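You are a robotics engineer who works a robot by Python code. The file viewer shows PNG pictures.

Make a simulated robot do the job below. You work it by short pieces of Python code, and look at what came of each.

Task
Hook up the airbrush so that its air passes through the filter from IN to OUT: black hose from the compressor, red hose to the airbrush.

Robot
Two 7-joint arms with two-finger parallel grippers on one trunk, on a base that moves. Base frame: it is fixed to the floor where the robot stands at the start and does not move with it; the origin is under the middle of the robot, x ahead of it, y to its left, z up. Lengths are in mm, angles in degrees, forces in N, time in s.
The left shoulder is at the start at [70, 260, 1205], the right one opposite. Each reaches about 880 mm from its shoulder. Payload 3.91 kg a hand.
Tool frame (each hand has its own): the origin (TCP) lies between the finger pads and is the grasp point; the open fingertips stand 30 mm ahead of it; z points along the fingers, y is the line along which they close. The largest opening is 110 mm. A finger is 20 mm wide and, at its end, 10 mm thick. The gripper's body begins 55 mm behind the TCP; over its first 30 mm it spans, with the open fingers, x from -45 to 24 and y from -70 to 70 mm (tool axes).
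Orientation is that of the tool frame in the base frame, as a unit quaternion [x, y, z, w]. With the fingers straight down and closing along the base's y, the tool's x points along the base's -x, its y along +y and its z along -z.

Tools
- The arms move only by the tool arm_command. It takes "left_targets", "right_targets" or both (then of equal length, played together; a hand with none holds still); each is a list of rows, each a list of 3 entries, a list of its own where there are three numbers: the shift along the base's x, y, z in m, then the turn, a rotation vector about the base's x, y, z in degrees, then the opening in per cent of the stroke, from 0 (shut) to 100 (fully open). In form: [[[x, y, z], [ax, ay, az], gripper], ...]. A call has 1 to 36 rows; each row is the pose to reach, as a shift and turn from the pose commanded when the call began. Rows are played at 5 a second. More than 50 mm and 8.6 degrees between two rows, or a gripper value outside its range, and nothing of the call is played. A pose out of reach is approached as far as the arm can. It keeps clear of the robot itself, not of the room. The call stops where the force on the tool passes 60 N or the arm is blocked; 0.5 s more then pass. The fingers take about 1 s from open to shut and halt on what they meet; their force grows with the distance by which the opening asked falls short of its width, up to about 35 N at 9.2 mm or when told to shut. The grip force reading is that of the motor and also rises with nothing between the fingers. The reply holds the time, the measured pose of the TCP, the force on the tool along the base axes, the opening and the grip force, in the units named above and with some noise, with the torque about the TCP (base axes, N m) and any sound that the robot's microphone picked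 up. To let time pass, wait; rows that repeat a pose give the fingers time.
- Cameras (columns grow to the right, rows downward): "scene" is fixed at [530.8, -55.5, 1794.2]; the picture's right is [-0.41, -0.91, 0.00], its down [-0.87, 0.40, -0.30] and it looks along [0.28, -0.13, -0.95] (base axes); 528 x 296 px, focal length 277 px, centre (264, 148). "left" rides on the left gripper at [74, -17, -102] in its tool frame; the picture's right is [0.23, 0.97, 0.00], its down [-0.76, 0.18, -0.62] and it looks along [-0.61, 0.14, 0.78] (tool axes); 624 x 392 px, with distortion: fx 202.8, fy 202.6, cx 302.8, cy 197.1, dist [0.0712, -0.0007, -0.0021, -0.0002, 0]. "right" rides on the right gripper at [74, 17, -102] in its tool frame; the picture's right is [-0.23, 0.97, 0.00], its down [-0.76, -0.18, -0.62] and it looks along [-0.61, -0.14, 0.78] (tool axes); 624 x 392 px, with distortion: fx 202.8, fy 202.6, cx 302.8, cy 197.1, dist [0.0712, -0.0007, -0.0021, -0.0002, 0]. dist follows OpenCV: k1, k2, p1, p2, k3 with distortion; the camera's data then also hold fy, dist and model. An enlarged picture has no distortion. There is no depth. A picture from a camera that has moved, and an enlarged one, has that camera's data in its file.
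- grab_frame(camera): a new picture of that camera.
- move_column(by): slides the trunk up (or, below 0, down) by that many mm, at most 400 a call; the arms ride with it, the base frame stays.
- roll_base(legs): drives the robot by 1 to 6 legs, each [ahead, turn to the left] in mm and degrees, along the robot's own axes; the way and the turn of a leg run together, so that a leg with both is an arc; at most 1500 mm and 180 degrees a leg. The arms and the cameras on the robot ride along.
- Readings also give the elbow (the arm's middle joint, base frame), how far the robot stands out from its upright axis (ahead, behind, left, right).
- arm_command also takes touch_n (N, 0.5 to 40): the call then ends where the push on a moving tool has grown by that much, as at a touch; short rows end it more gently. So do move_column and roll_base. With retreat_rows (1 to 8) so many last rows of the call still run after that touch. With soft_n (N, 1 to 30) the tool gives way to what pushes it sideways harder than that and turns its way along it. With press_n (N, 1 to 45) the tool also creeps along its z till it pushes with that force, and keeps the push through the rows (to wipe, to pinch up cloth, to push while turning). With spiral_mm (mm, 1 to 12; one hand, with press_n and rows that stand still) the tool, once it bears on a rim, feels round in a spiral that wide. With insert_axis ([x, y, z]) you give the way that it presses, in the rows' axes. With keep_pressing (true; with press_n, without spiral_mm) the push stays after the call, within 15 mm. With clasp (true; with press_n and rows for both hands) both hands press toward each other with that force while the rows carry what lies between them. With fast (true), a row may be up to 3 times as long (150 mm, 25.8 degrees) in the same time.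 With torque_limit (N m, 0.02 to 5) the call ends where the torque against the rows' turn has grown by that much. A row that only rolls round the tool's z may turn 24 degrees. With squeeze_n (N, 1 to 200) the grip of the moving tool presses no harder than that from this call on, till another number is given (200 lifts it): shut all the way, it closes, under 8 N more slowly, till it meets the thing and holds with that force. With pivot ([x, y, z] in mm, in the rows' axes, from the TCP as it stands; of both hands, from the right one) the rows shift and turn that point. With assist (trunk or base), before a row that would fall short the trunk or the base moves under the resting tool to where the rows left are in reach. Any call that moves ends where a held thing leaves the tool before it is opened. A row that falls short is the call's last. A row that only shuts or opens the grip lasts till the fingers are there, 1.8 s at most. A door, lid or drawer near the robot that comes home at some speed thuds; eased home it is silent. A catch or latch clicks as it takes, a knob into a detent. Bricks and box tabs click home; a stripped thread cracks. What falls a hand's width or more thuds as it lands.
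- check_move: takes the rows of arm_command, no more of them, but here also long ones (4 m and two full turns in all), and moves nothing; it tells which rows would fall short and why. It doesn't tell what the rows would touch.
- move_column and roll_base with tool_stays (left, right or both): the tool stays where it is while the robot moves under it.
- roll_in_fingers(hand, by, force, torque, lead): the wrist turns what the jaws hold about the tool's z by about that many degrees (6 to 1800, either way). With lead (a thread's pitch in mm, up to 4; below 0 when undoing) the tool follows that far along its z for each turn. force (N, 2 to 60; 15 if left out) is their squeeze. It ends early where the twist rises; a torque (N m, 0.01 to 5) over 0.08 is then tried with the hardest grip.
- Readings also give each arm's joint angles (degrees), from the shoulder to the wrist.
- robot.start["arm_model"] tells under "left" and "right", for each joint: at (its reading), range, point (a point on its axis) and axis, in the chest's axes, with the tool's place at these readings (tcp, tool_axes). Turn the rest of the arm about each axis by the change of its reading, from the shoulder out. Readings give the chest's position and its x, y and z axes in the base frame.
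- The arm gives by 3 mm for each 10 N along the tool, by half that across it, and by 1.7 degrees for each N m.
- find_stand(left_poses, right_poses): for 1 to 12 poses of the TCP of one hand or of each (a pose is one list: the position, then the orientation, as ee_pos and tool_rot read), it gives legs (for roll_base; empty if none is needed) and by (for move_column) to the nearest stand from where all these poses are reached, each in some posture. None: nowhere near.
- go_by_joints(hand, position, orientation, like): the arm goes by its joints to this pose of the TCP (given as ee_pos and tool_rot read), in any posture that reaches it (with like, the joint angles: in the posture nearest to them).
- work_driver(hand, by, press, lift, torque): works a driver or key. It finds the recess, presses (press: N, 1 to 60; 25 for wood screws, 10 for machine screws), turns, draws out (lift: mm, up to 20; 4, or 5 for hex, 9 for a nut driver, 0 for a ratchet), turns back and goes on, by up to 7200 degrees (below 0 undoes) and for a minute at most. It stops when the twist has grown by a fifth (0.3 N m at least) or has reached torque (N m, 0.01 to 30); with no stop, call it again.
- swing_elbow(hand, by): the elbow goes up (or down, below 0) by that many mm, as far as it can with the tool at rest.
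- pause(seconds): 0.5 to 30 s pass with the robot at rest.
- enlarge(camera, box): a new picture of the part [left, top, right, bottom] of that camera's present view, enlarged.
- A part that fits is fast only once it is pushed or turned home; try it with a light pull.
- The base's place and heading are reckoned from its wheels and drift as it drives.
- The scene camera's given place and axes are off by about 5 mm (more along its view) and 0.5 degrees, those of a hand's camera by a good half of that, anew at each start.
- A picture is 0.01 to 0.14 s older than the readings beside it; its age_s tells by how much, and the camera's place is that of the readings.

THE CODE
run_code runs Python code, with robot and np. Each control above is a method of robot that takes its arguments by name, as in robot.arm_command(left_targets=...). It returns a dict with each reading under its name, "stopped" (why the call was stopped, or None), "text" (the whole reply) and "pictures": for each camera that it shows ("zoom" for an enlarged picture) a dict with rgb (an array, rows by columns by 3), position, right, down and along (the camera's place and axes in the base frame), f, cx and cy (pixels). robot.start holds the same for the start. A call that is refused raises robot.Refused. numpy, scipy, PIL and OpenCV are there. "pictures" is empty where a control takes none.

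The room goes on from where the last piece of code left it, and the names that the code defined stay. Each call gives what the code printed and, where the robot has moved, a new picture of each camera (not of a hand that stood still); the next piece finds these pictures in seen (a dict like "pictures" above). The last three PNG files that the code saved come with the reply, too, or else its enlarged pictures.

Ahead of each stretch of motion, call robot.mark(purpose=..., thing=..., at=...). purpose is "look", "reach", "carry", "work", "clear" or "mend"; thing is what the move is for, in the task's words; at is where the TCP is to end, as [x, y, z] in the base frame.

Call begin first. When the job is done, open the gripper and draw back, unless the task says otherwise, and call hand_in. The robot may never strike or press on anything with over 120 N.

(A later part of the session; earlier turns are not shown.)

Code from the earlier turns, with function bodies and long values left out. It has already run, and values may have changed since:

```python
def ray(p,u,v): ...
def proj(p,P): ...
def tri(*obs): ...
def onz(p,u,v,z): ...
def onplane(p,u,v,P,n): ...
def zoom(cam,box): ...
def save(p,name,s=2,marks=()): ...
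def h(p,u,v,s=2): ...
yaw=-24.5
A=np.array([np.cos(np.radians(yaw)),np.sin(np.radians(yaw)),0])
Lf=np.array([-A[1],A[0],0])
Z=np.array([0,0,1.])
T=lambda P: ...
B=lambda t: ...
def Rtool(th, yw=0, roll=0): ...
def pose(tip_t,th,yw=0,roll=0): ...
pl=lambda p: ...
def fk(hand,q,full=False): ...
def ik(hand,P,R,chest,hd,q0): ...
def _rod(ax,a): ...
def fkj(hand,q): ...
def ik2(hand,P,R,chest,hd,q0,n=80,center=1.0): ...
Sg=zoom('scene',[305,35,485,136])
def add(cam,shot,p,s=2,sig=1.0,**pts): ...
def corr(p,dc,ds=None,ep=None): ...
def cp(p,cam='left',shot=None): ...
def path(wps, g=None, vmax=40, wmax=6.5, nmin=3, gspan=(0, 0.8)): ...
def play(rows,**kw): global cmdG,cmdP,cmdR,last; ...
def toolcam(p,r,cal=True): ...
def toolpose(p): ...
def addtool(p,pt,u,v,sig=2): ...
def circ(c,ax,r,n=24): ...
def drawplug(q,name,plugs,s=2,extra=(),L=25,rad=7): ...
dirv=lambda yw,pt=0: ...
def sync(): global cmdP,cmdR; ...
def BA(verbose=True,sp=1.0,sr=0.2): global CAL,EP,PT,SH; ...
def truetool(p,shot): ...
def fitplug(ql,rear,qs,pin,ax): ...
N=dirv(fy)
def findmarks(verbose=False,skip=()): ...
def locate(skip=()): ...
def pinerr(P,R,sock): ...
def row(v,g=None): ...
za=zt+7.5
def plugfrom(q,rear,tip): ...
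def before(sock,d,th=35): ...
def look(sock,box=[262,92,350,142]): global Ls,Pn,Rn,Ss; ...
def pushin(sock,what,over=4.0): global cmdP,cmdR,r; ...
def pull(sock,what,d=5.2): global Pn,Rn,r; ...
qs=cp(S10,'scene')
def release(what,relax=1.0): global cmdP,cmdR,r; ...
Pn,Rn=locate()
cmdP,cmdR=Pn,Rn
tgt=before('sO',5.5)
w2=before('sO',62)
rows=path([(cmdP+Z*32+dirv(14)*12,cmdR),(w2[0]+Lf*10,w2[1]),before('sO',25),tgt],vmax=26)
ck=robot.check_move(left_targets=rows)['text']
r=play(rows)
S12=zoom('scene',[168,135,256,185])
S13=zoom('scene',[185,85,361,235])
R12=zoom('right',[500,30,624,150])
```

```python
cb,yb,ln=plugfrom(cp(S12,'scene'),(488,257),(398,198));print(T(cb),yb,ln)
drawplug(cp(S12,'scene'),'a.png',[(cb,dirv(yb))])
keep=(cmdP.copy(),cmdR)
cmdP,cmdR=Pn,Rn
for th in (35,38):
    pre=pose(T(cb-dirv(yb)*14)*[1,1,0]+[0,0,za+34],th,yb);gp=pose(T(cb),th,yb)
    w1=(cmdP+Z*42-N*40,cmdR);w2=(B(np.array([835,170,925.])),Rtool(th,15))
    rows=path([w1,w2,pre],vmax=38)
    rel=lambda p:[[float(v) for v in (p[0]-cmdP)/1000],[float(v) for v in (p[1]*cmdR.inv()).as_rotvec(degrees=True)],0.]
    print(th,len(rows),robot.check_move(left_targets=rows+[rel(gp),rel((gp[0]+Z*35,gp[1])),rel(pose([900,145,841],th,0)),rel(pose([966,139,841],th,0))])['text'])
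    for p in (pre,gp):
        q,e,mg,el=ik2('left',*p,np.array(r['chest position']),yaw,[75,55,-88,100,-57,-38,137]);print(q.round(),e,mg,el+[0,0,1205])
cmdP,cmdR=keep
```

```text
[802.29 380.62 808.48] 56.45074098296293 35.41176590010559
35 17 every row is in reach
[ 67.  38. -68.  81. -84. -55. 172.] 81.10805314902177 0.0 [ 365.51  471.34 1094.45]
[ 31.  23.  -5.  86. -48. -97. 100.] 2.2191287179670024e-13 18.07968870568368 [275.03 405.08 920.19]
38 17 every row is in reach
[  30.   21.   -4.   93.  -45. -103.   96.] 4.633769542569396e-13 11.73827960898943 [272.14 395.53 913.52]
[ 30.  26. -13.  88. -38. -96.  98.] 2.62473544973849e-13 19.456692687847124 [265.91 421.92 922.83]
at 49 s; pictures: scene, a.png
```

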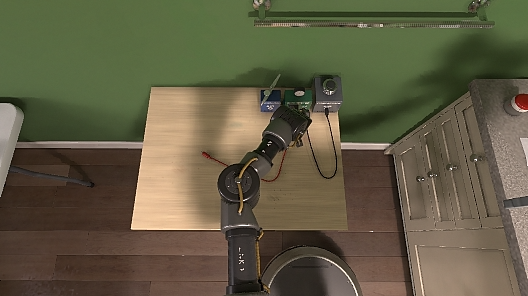

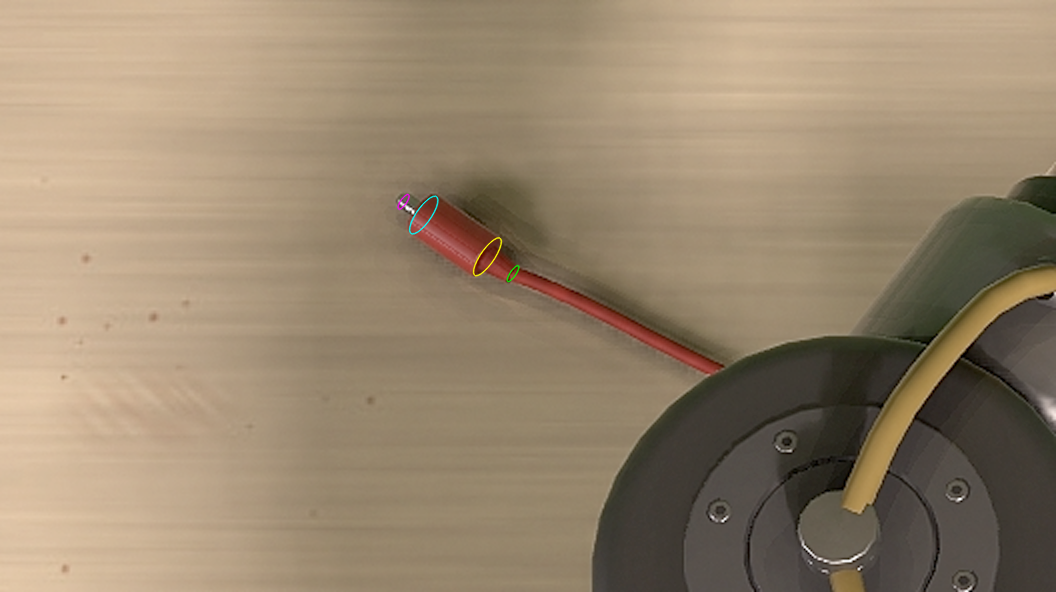

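```python
release('red hose, filter end',relax=1.2)
th=38;axl=Rtool(th).inv().apply(A)
pre=pose(T(cb-dirv(yb)*14)*[1,1,0]+[0,0,za+34],th,yb)
w1=(cmdP+Z*42-N*42,cmdR);w2=(B(np.array([830,170,925.])),Rtool(th,15))
rows=path([w1,w2,pre],vmax=32,wmax=5)
ck=robot.check_move(left_targets=rows)['text'];print(len(rows),ck);assert 'every row' in ck
robot.mark(purpose='reach',thing='red hose, airbrush end',at=[float(v) for v in pre[0]])
r=play(rows);print('elbow',T(np.array(r['left_elbow'])))
Pn,Rn=locate()
L8=zoom('left',[245,90,385,178]);drawplug(cp(L8,'left','now'),'a.png',[(cb,dirv(yb))])
S8=zoom('scene',[260,85,348,135]);save(S8,'b.png')
```

```text
stopped: None | tip [962.06  64.65 837.81] err [-1.14  1.41 -1.67] [-0.03  0.58 -0.02] F [-0.35  0.28  0.3 ] w 32.1 0.1 q [78.4, 10.3, -90.6, 50.9, -50.8, -27.5, 120.2]
["left joints allow a turn about the tool's z of: [330.0, -200.0]"]
21 every row is in reach
stopped: None | tip [794.57 369.26 840.56] err [ 0.14  0.54 -1.72] [-0.53  0.36 -0.09] F [ 0.02  0.45 -0.6 ] w 32.1 0.0 q [28.8, 27.6, -19.0, 95.7, -5.9, -101.2, 71.9]
["left joints allow a turn about the tool's z of: [80.0, -150.0]"]
elbow [439.11 351.66 918.8 ]
marks [] shift [0. 0. 0.] [0. 0. 0.]
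true tip [792.78 368.19 841.04] axis [31.78 47.68 -0.48]
at 56 s; pictures: scene, left, a.png, b.png
```

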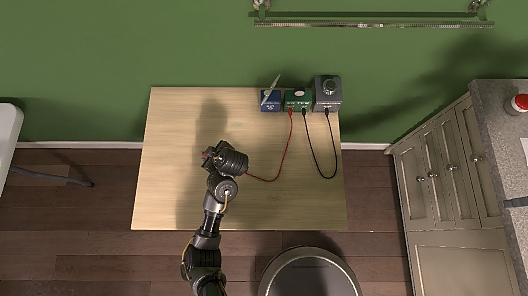

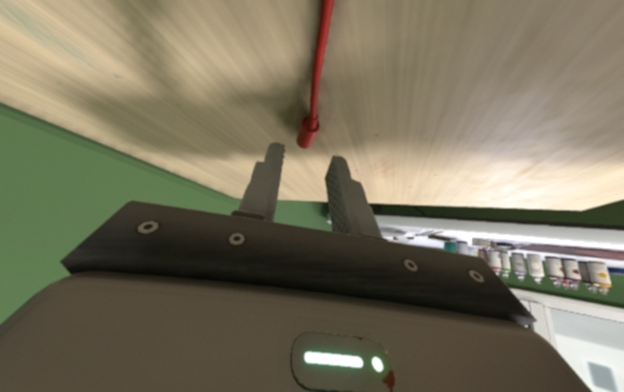

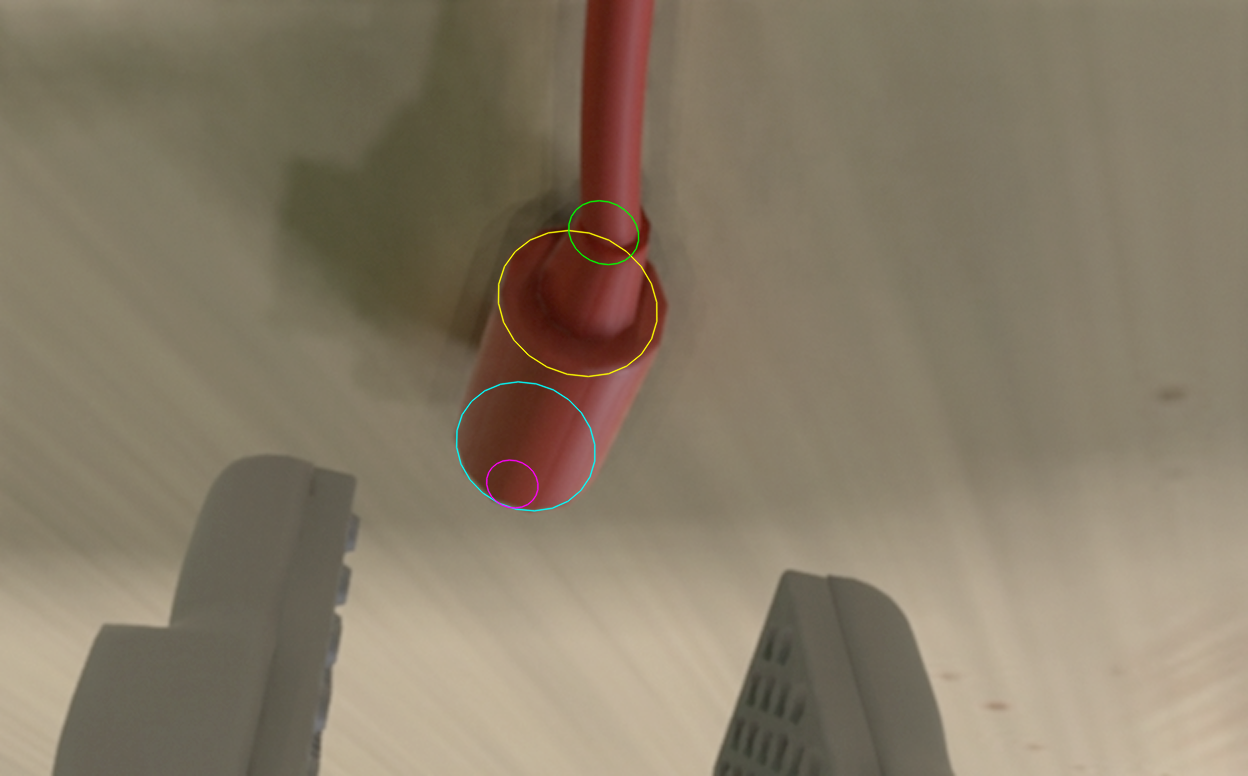

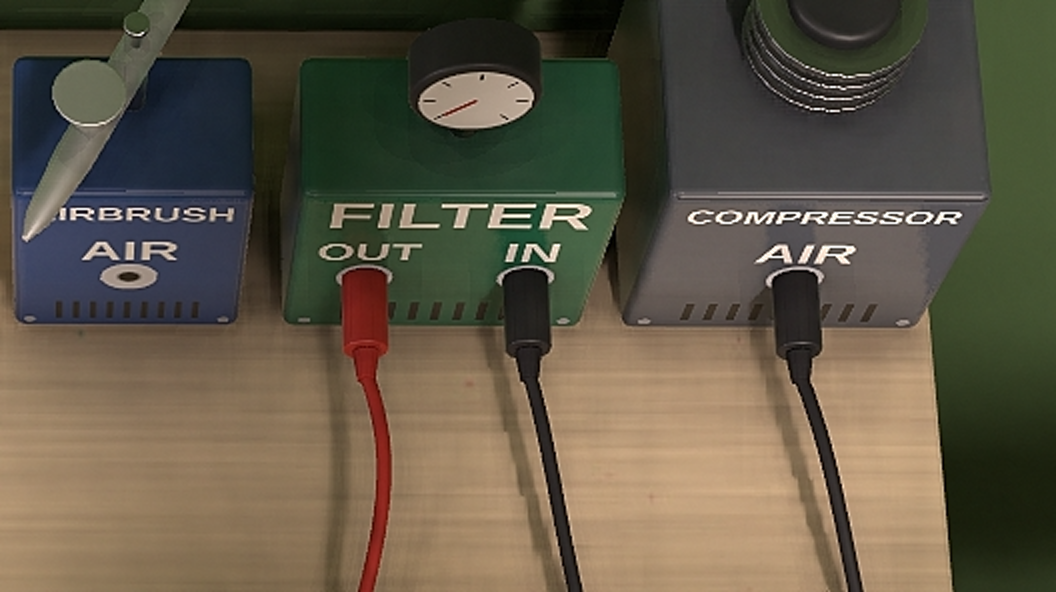

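```python
cmdP,cmdR=Pn+Z*0.6,Rn
yb=56.8;cb=cb+np.cross(Z,dirv(yb))*0.5
gp=pose(T(cb+dirv(yb)*0.2)*[1,1,0]+[0,0,808.8],th,yb)
via=(gp[0]+Z*14-dirv(yb)*1.5,gp[1])
rows=path([via,gp],vmax=13);rows+=[rows[-1][:2]+[0.]]*2
ck=robot.check_move(left_targets=rows)['text'];assert 'every row' in ck
robot.mark(purpose='reach',thing='red hose, airbrush end',at=[float(v) for v in gp[0]])
r=play(rows);print('elbow',T(np.array(r['left_elbow'])))
Pn,Rn=locate()
L9=zoom('left',[250,125,360,194]);drawplug(cp(L9,'left','now'),'a.png',[(cb,dirv(yb))])
print('plug rel tip',T(cb-Pn-Rn.apply([0,0,30])),Rn.inv().apply(cb-Pn))
```

```text
stopped: None | tip [802.21 382.08 805.86] err [ 0.36  0.93 -2.94] [0.13 0.2  0.21] F [0.05 0.13 0.5 ] w 13.0 35.1 q [28.9, 28.7, -22.0, 89.4, -5.1, -95.1, 74.5]
["left joints allow a turn about the tool's z of: [300.0, -160.0]"]
elbow [436.85 357.33 920.5 ]
marks [] shift [0. 0. 0.] [0. 0. 0.]
true tip [803.47 381.48 807.62] axis [31.11 48.12 -0.02]
plug rel tip [-1.6  -0.58  0.86] [ 0.54  1.03 28.49]
at 59 s; pictures: scene, left, a.png
```

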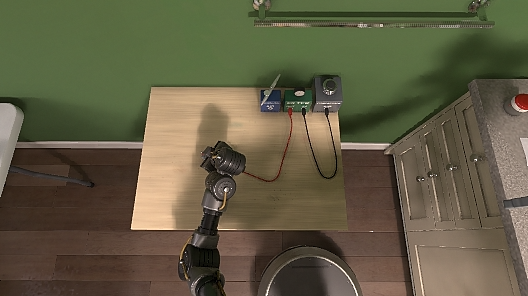

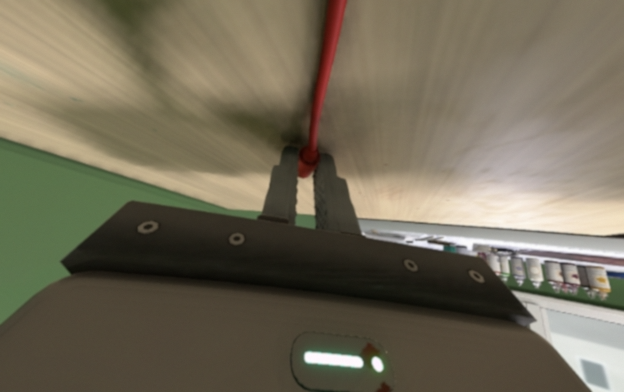

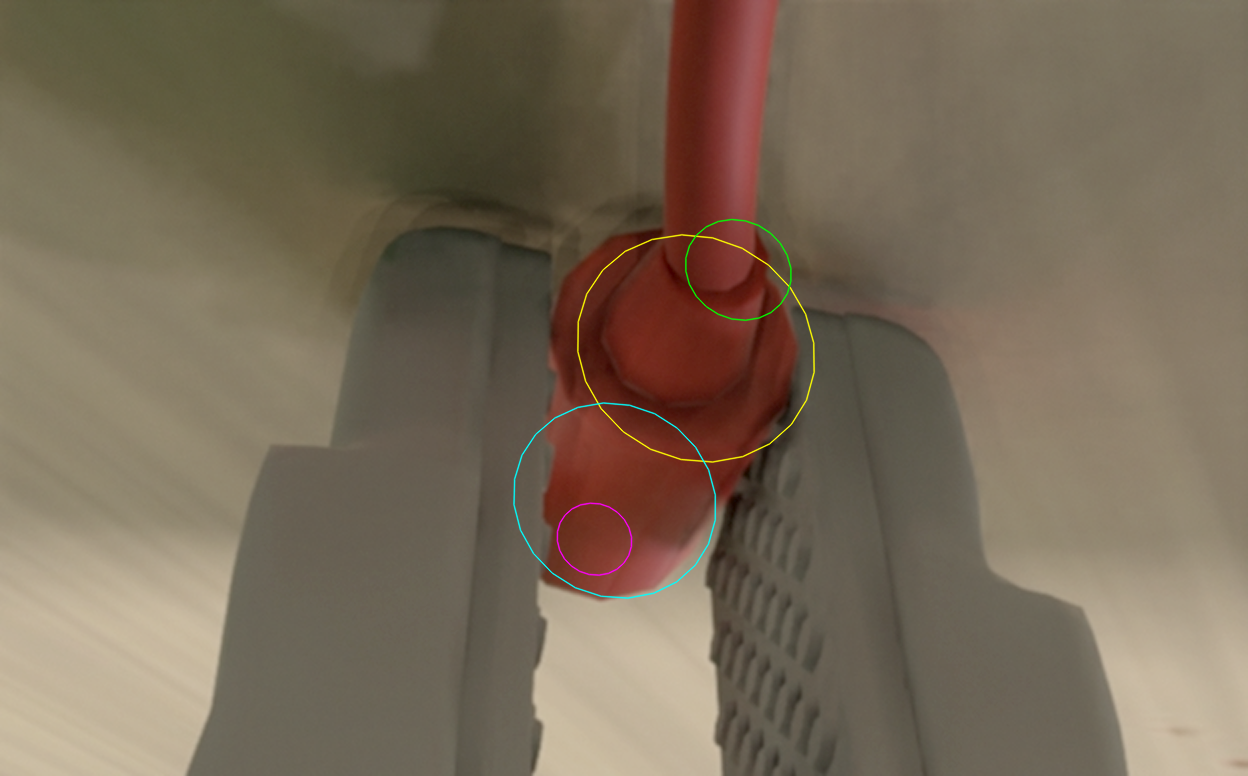

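```python
cin=np.array([0.1,0,29.0]);cmdP,cmdR=Pn,Rn
tgt=before('sA',6,th);w2=before('sA',70,th)
rows=path([(cmdP+Z*34+A*4,Rtool(th,52)),(w2[0]+Lf*10,w2[1]),before('sA',28,th),tgt],vmax=24,wmax=5)
ck=robot.check_move(left_targets=rows)['text'];print(len(rows),ck);assert 'every row' in ck
seatP=before('sA',-9.3,th)
print('nozzle in tool at seat',seatP[1].inv().apply(PT['noz']-seatP[0]),'cup',seatP[1].inv().apply(PT['cup']-seatP[0]))
robot.mark(purpose='carry',thing='red hose, to the airbrush AIR socket',at=[float(v) for v in tgt[0]])
r=play(rows);print('elbow',T(np.array(r['left_elbow'])))
look('sA',[235,80,323,130])
```

```text
21 every row is in reach
nozzle in tool at seat [-38.85  32.08 -46.15] cup [-80.77  14.28 -42.94]
stopped: None | tip [948.68 139.61 840.26] err [-0.46  0.51 -0.01] [ 0.03 -0.01  0.08] F [0.38 0.61 0.  ] w 13.0 35.1 q [42.5, 6.6, -14.3, 69.9, -24.8, -71.0, 37.0]
["left joints allow a turn about the tool's z of: [330.0, -160.0]"]
elbow [524.77 222.78 946.6 ]
marks [('c2', 0.9), ('f1', 2.0), ('f2', 0.5), ('a1', 0.5), ('a2', 0.3)] shift [-0.7  -0.42 -0.2 ] [0.1  0.05 0.  ]
true tip [948.96 139.46 841.63] axis [57.3  -0.38 -0.05]
pin err [-6.19  0.45  1.55]
at 63 s; pictures: scene, left, a.png, b.png
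```

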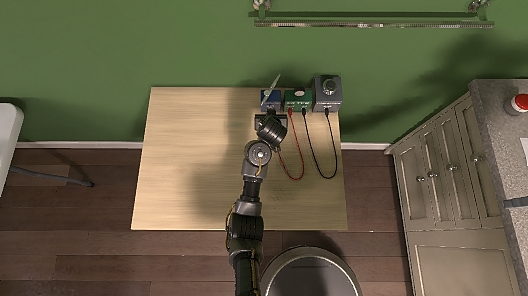

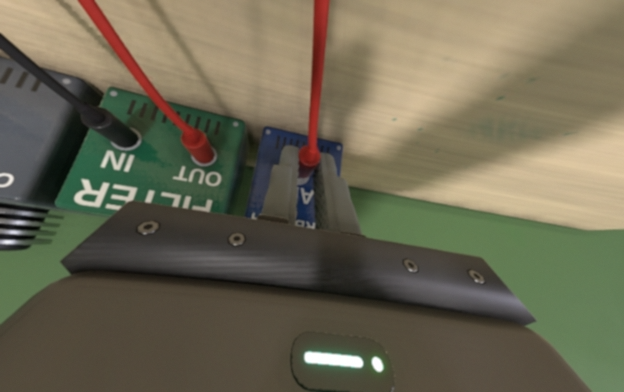

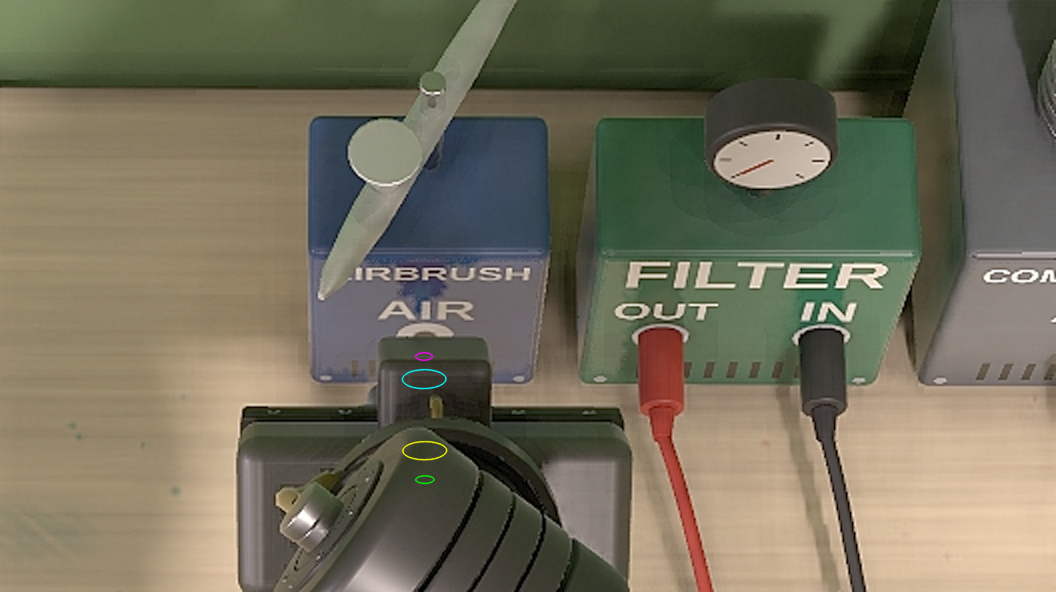

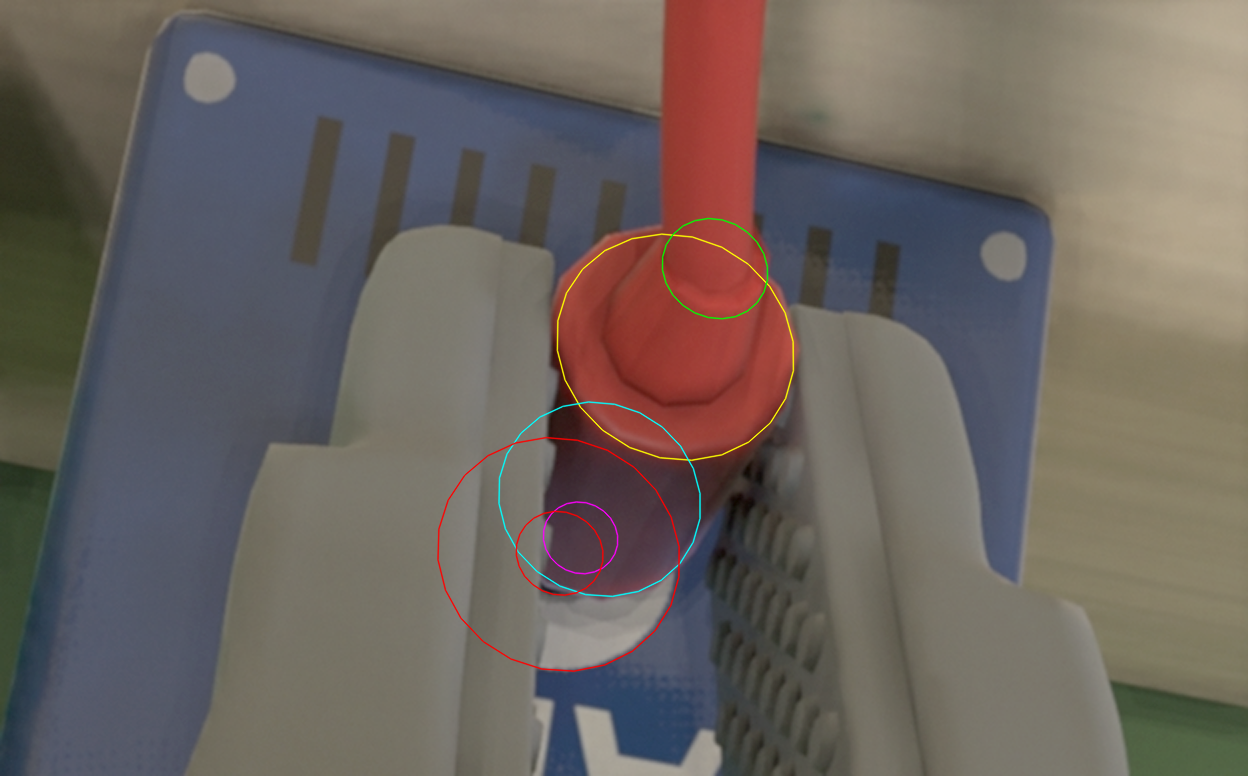

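```python
pushin('sA','red hose, into the airbrush AIR socket')
look('sA',[235,80,323,130])
```

```text
stopped: None | tip [963.02 138.84 839.69] err [-4.92 -0.12 -0.73] [0.08 0.48 0.05] F [-9.49  1.06 -0.4 ] w 13.0 34.9 q [45.4, 6.3, -15.5, 64.4, -23.4, -68.8, 36.1]
["left joints allow a turn about the tool's z of: [330.0, -160.0]", 'heard: snap']
marks [('c2', 0.8), ('f1', 2.1), ('f2', 0.7), ('a1', 0.4), ('a2', 0.3)] shift [0.04 0.53 0.17] [ 0.02 -0.01  0.12]
true tip [963.04 138.71 840.93] axis [57.3  -0.31 -0.47]
pin err [ 7.9  -0.15  0.69]
at 65 s; pictures: scene, left, a.png, b.png
```

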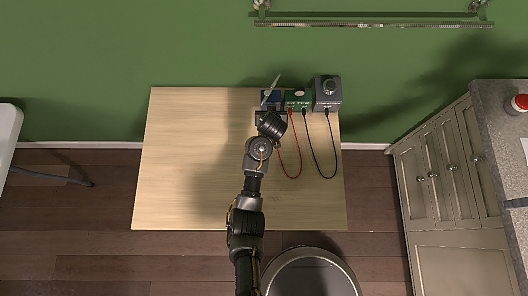

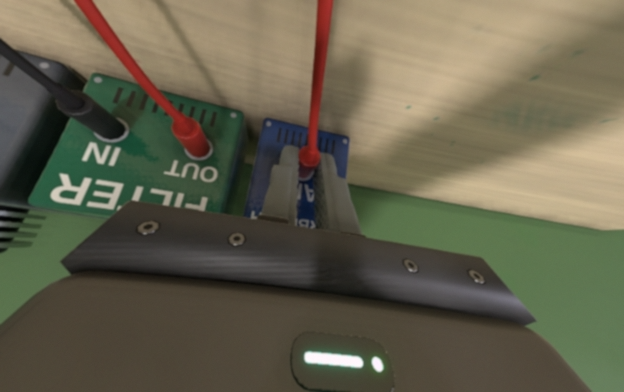

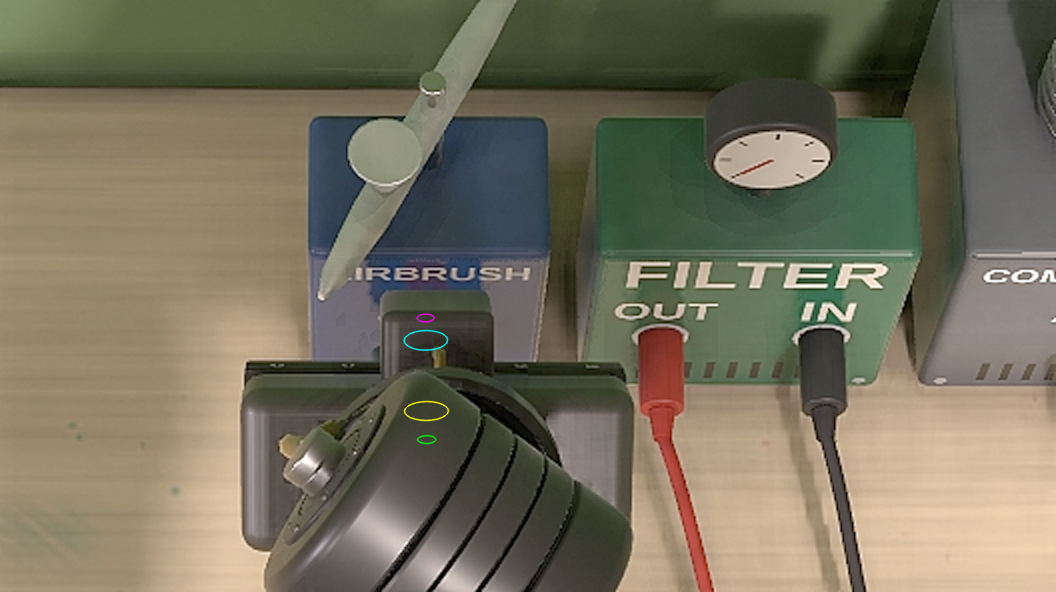

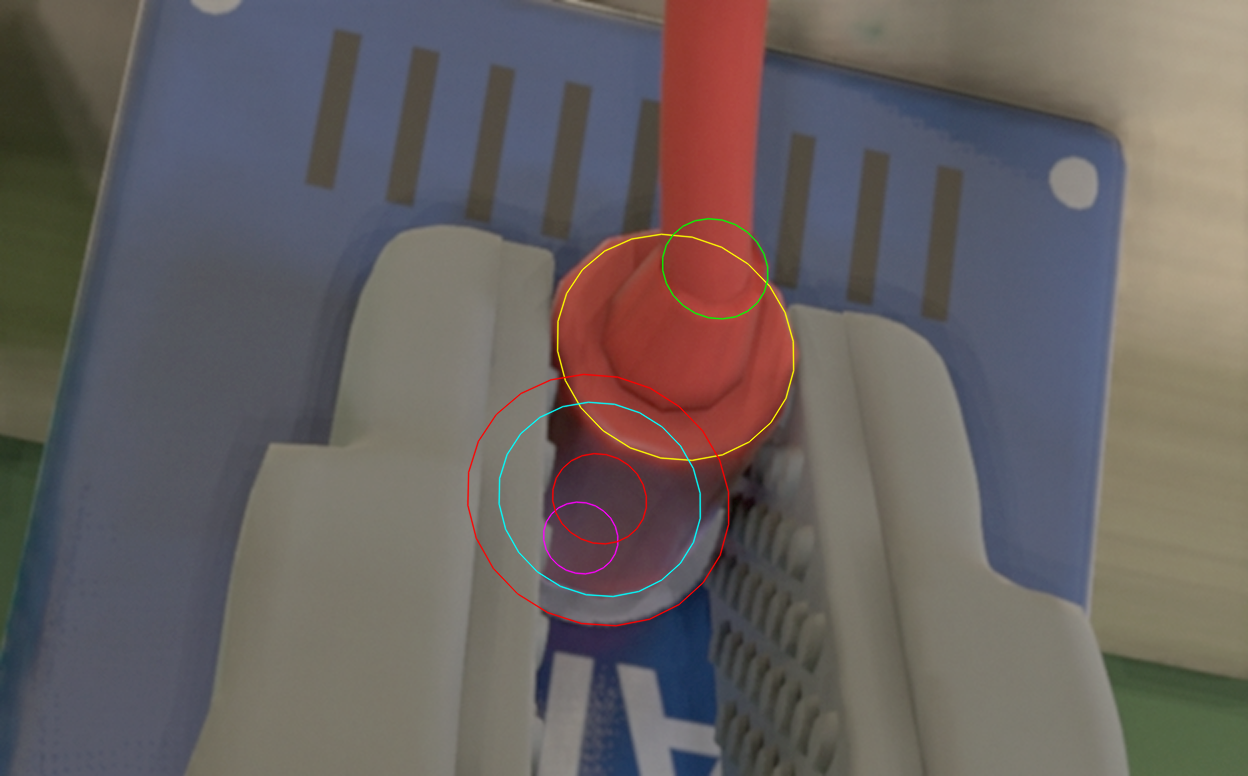

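```python
pull('sA','red hose, light pull at the airbrush',d=6.3)
```

```text
stopped: None | tip [962.97 138.84 839.4 ] err [ 1.06 -0.21 -1.23] [ 0.03 -0.16  0.22] F [4.51 0.96 1.  ] w 13.0 35.3 q [44.7, 6.6, -15.8, 65.7, -23.1, -68.5, 36.3]
["left joints allow a turn about the tool's z of: [330.0, -160.0]"]
marks [('c2', 0.8), ('f1', 2.1), ('f2', 0.7), ('a1', 0.4), ('a2', 0.2)] shift [0.29 0.51 0.62] [ 0.03 -0.05  0.13]
true tip [963.01 138.7  840.66] axis [57.3  -0.27  0.36]
pin err [ 7.86 -0.15  0.73]
at 66 s; pictures: scene, 316_zoom.png, 317_zoom.png, 318_zoom.png
```

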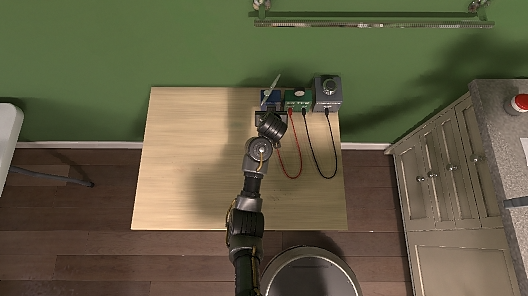

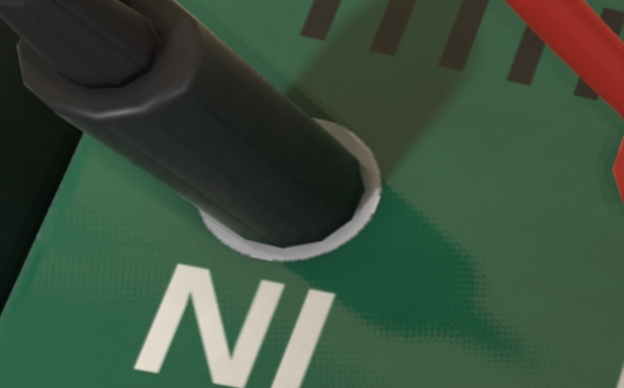

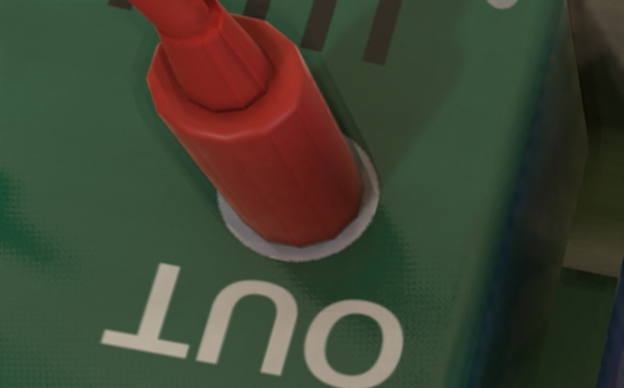

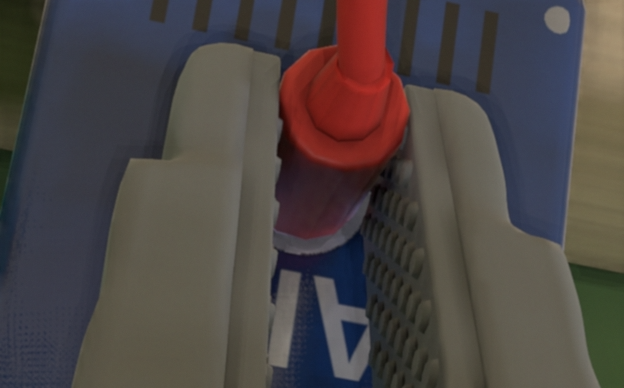

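```python
release('red hose, airbrush end',relax=1.3)
w1=(cmdP+Z*42-N*55,cmdR);end=pose([830,260,975],th,0)
rows=path([w1,end],g=100,vmax=30,gspan=(0.45,1.0))
ck=robot.check_move(left_targets=rows)['text'];print(len(rows),ck);assert 'every row' in ck
robot.mark(purpose='clear',thing='red hose, airbrush end',at=[float(v) for v in end[0]])
r=play(rows);print('elbow',T(np.array(r['left_elbow'])))
Sf=zoom('scene',[256,80,348,132]);qs=cp(Sf,'scene')
drawplug(qs,'a.png',[(PT[s]-N*13,N) for s in('sC','sI','sO','sA')])
Sg=zoom('scene',[215,60,395,190]);save(Sg,'b.png')
Rf=zoom('right',[484,150,624,238]);save(Rf,'c.png')
```

```text
stopped: None | tip [962.28 139.78 839.85] err [-0.8   1.32 -0.79] [-0.13  0.07 -0.55] F [0.41 0.3  0.3 ] w 32.2 0.0 q [44.5, 6.6, -15.4, 65.8, -23.6, -68.3, 36.0]
["left joints allow a turn about the tool's z of: [330.0, -160.0]"]
12 left hand would fall short: row 9, 10, 11, 12 (row 9: the arm would meet the robot's body; short by 12.0 mm and 0.0 degrees; another posture of the arm reaches the last pose; with assist the robot looks for a place from which the rows are in reach)
Traceback (most recent call last):
  File "code45", line 5, in <module>
    ck=robot.check_move(left_targets=rows)['text'];print(len(rows),ck);assert 'every row' in ck
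                                                                              ^^^^^^^^^^^^^^^^^
AssertionError
at 67 s; pictures: scene, left
```

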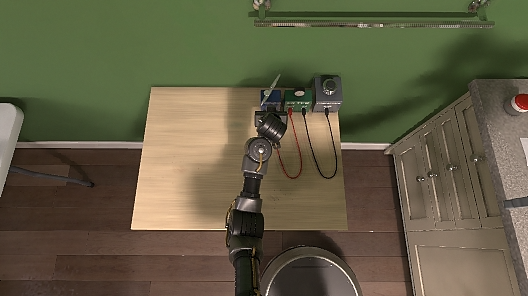

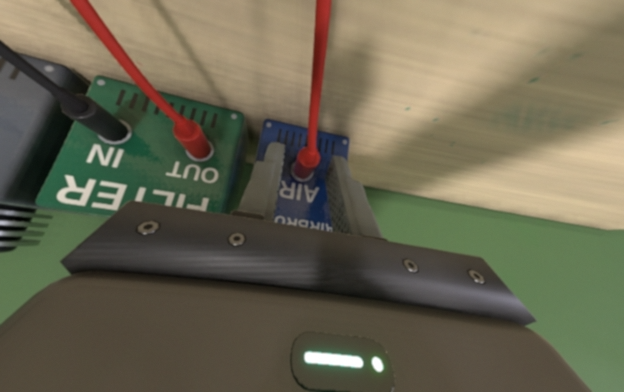

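```python
for tip,t2 in (([850,250,960],52),([860,250,940],50),([860,240,920],45)):
    end=pose(tip,t2,0)
    rows=path([w1,end],g=100,vmax=30,gspan=(0.45,1.0))
    ck=robot.check_move(left_targets=rows)['text'];print(tip,t2,len(rows),ck)
    if 'every row' in ck: break
assert 'every row' in ck
robot.mark(purpose='clear',thing='red hose, airbrush end',at=[float(v) for v in end[0]])
r=play(rows);print('elbow',T(np.array(r['left_elbow'])))
Sf=zoom('scene',[256,80,348,132]);qs=cp(Sf,'scene')
drawplug(qs,'a.png',[(PT[s]-N*13,N) for s in('sC','sI','sO','sA')])
Sg=zoom('scene',[215,60,395,190]);save(Sg,'b.png')
Rf=zoom('right',[484,150,624,238]);save(Rf,'c.png')
```

```text
[850, 250, 960] 52 11 every row is in reach
stopped: None | tip [849.49 249.92 958.72] err [-0.42  0.13 -1.17] [ 0.11  0.26 -0.61] F [-0.9  -0.19  1.  ] w 109.7 0.0 q [35.1, -11.7, 35.4, 109.2, -48.5, -88.8, 11.0]
["left joints allow a turn about the tool's z of: [210.0, -250.0]"]
elbow [488.19 126.76 911.7 ]
at 70 s; pictures: scene, left, a.png, b.png, c.png
```

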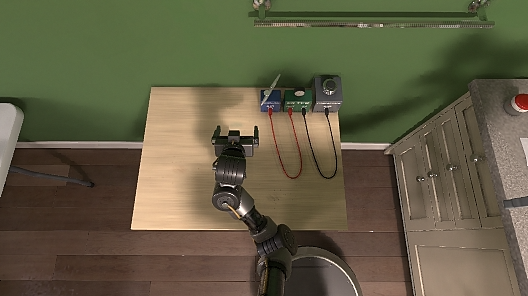

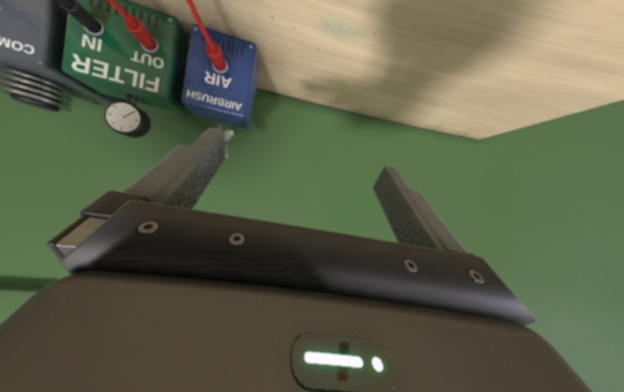

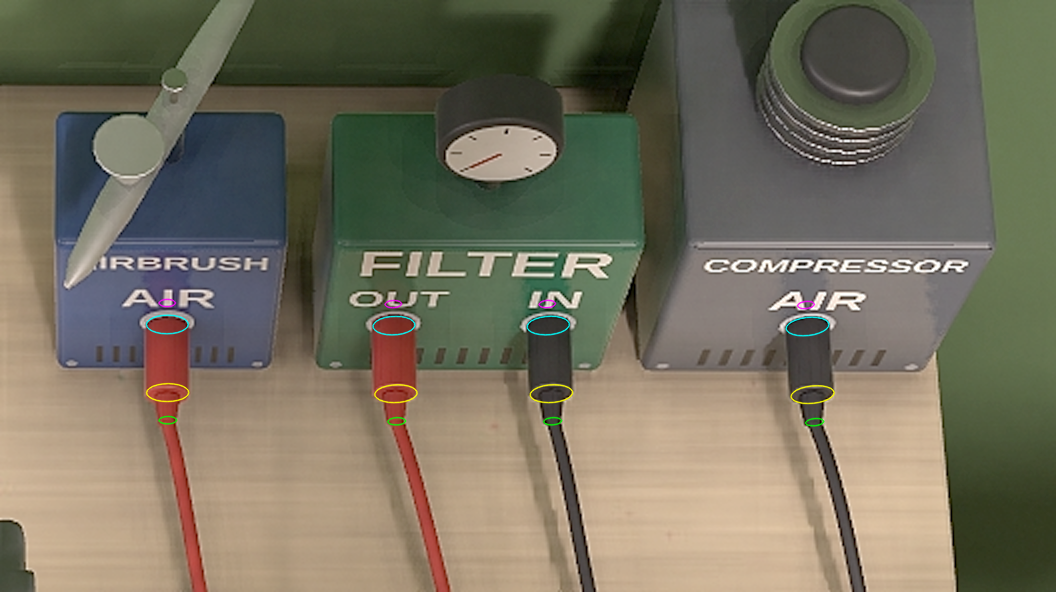

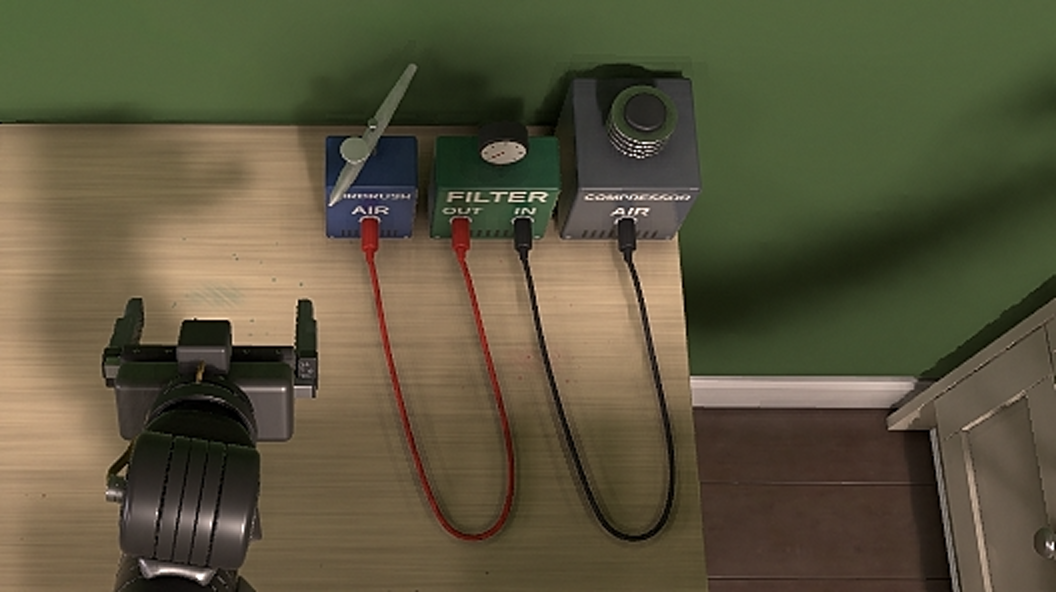

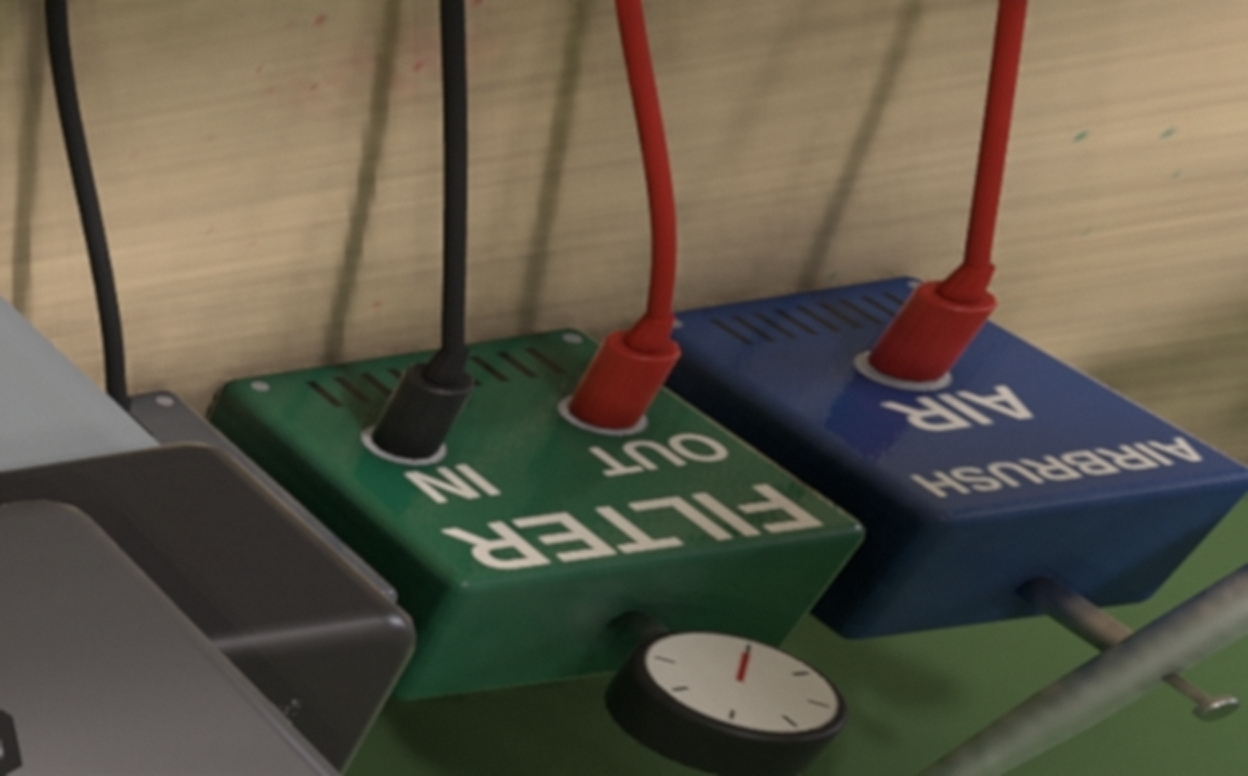

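Request:
hand_in()

```text
Handed in.
```

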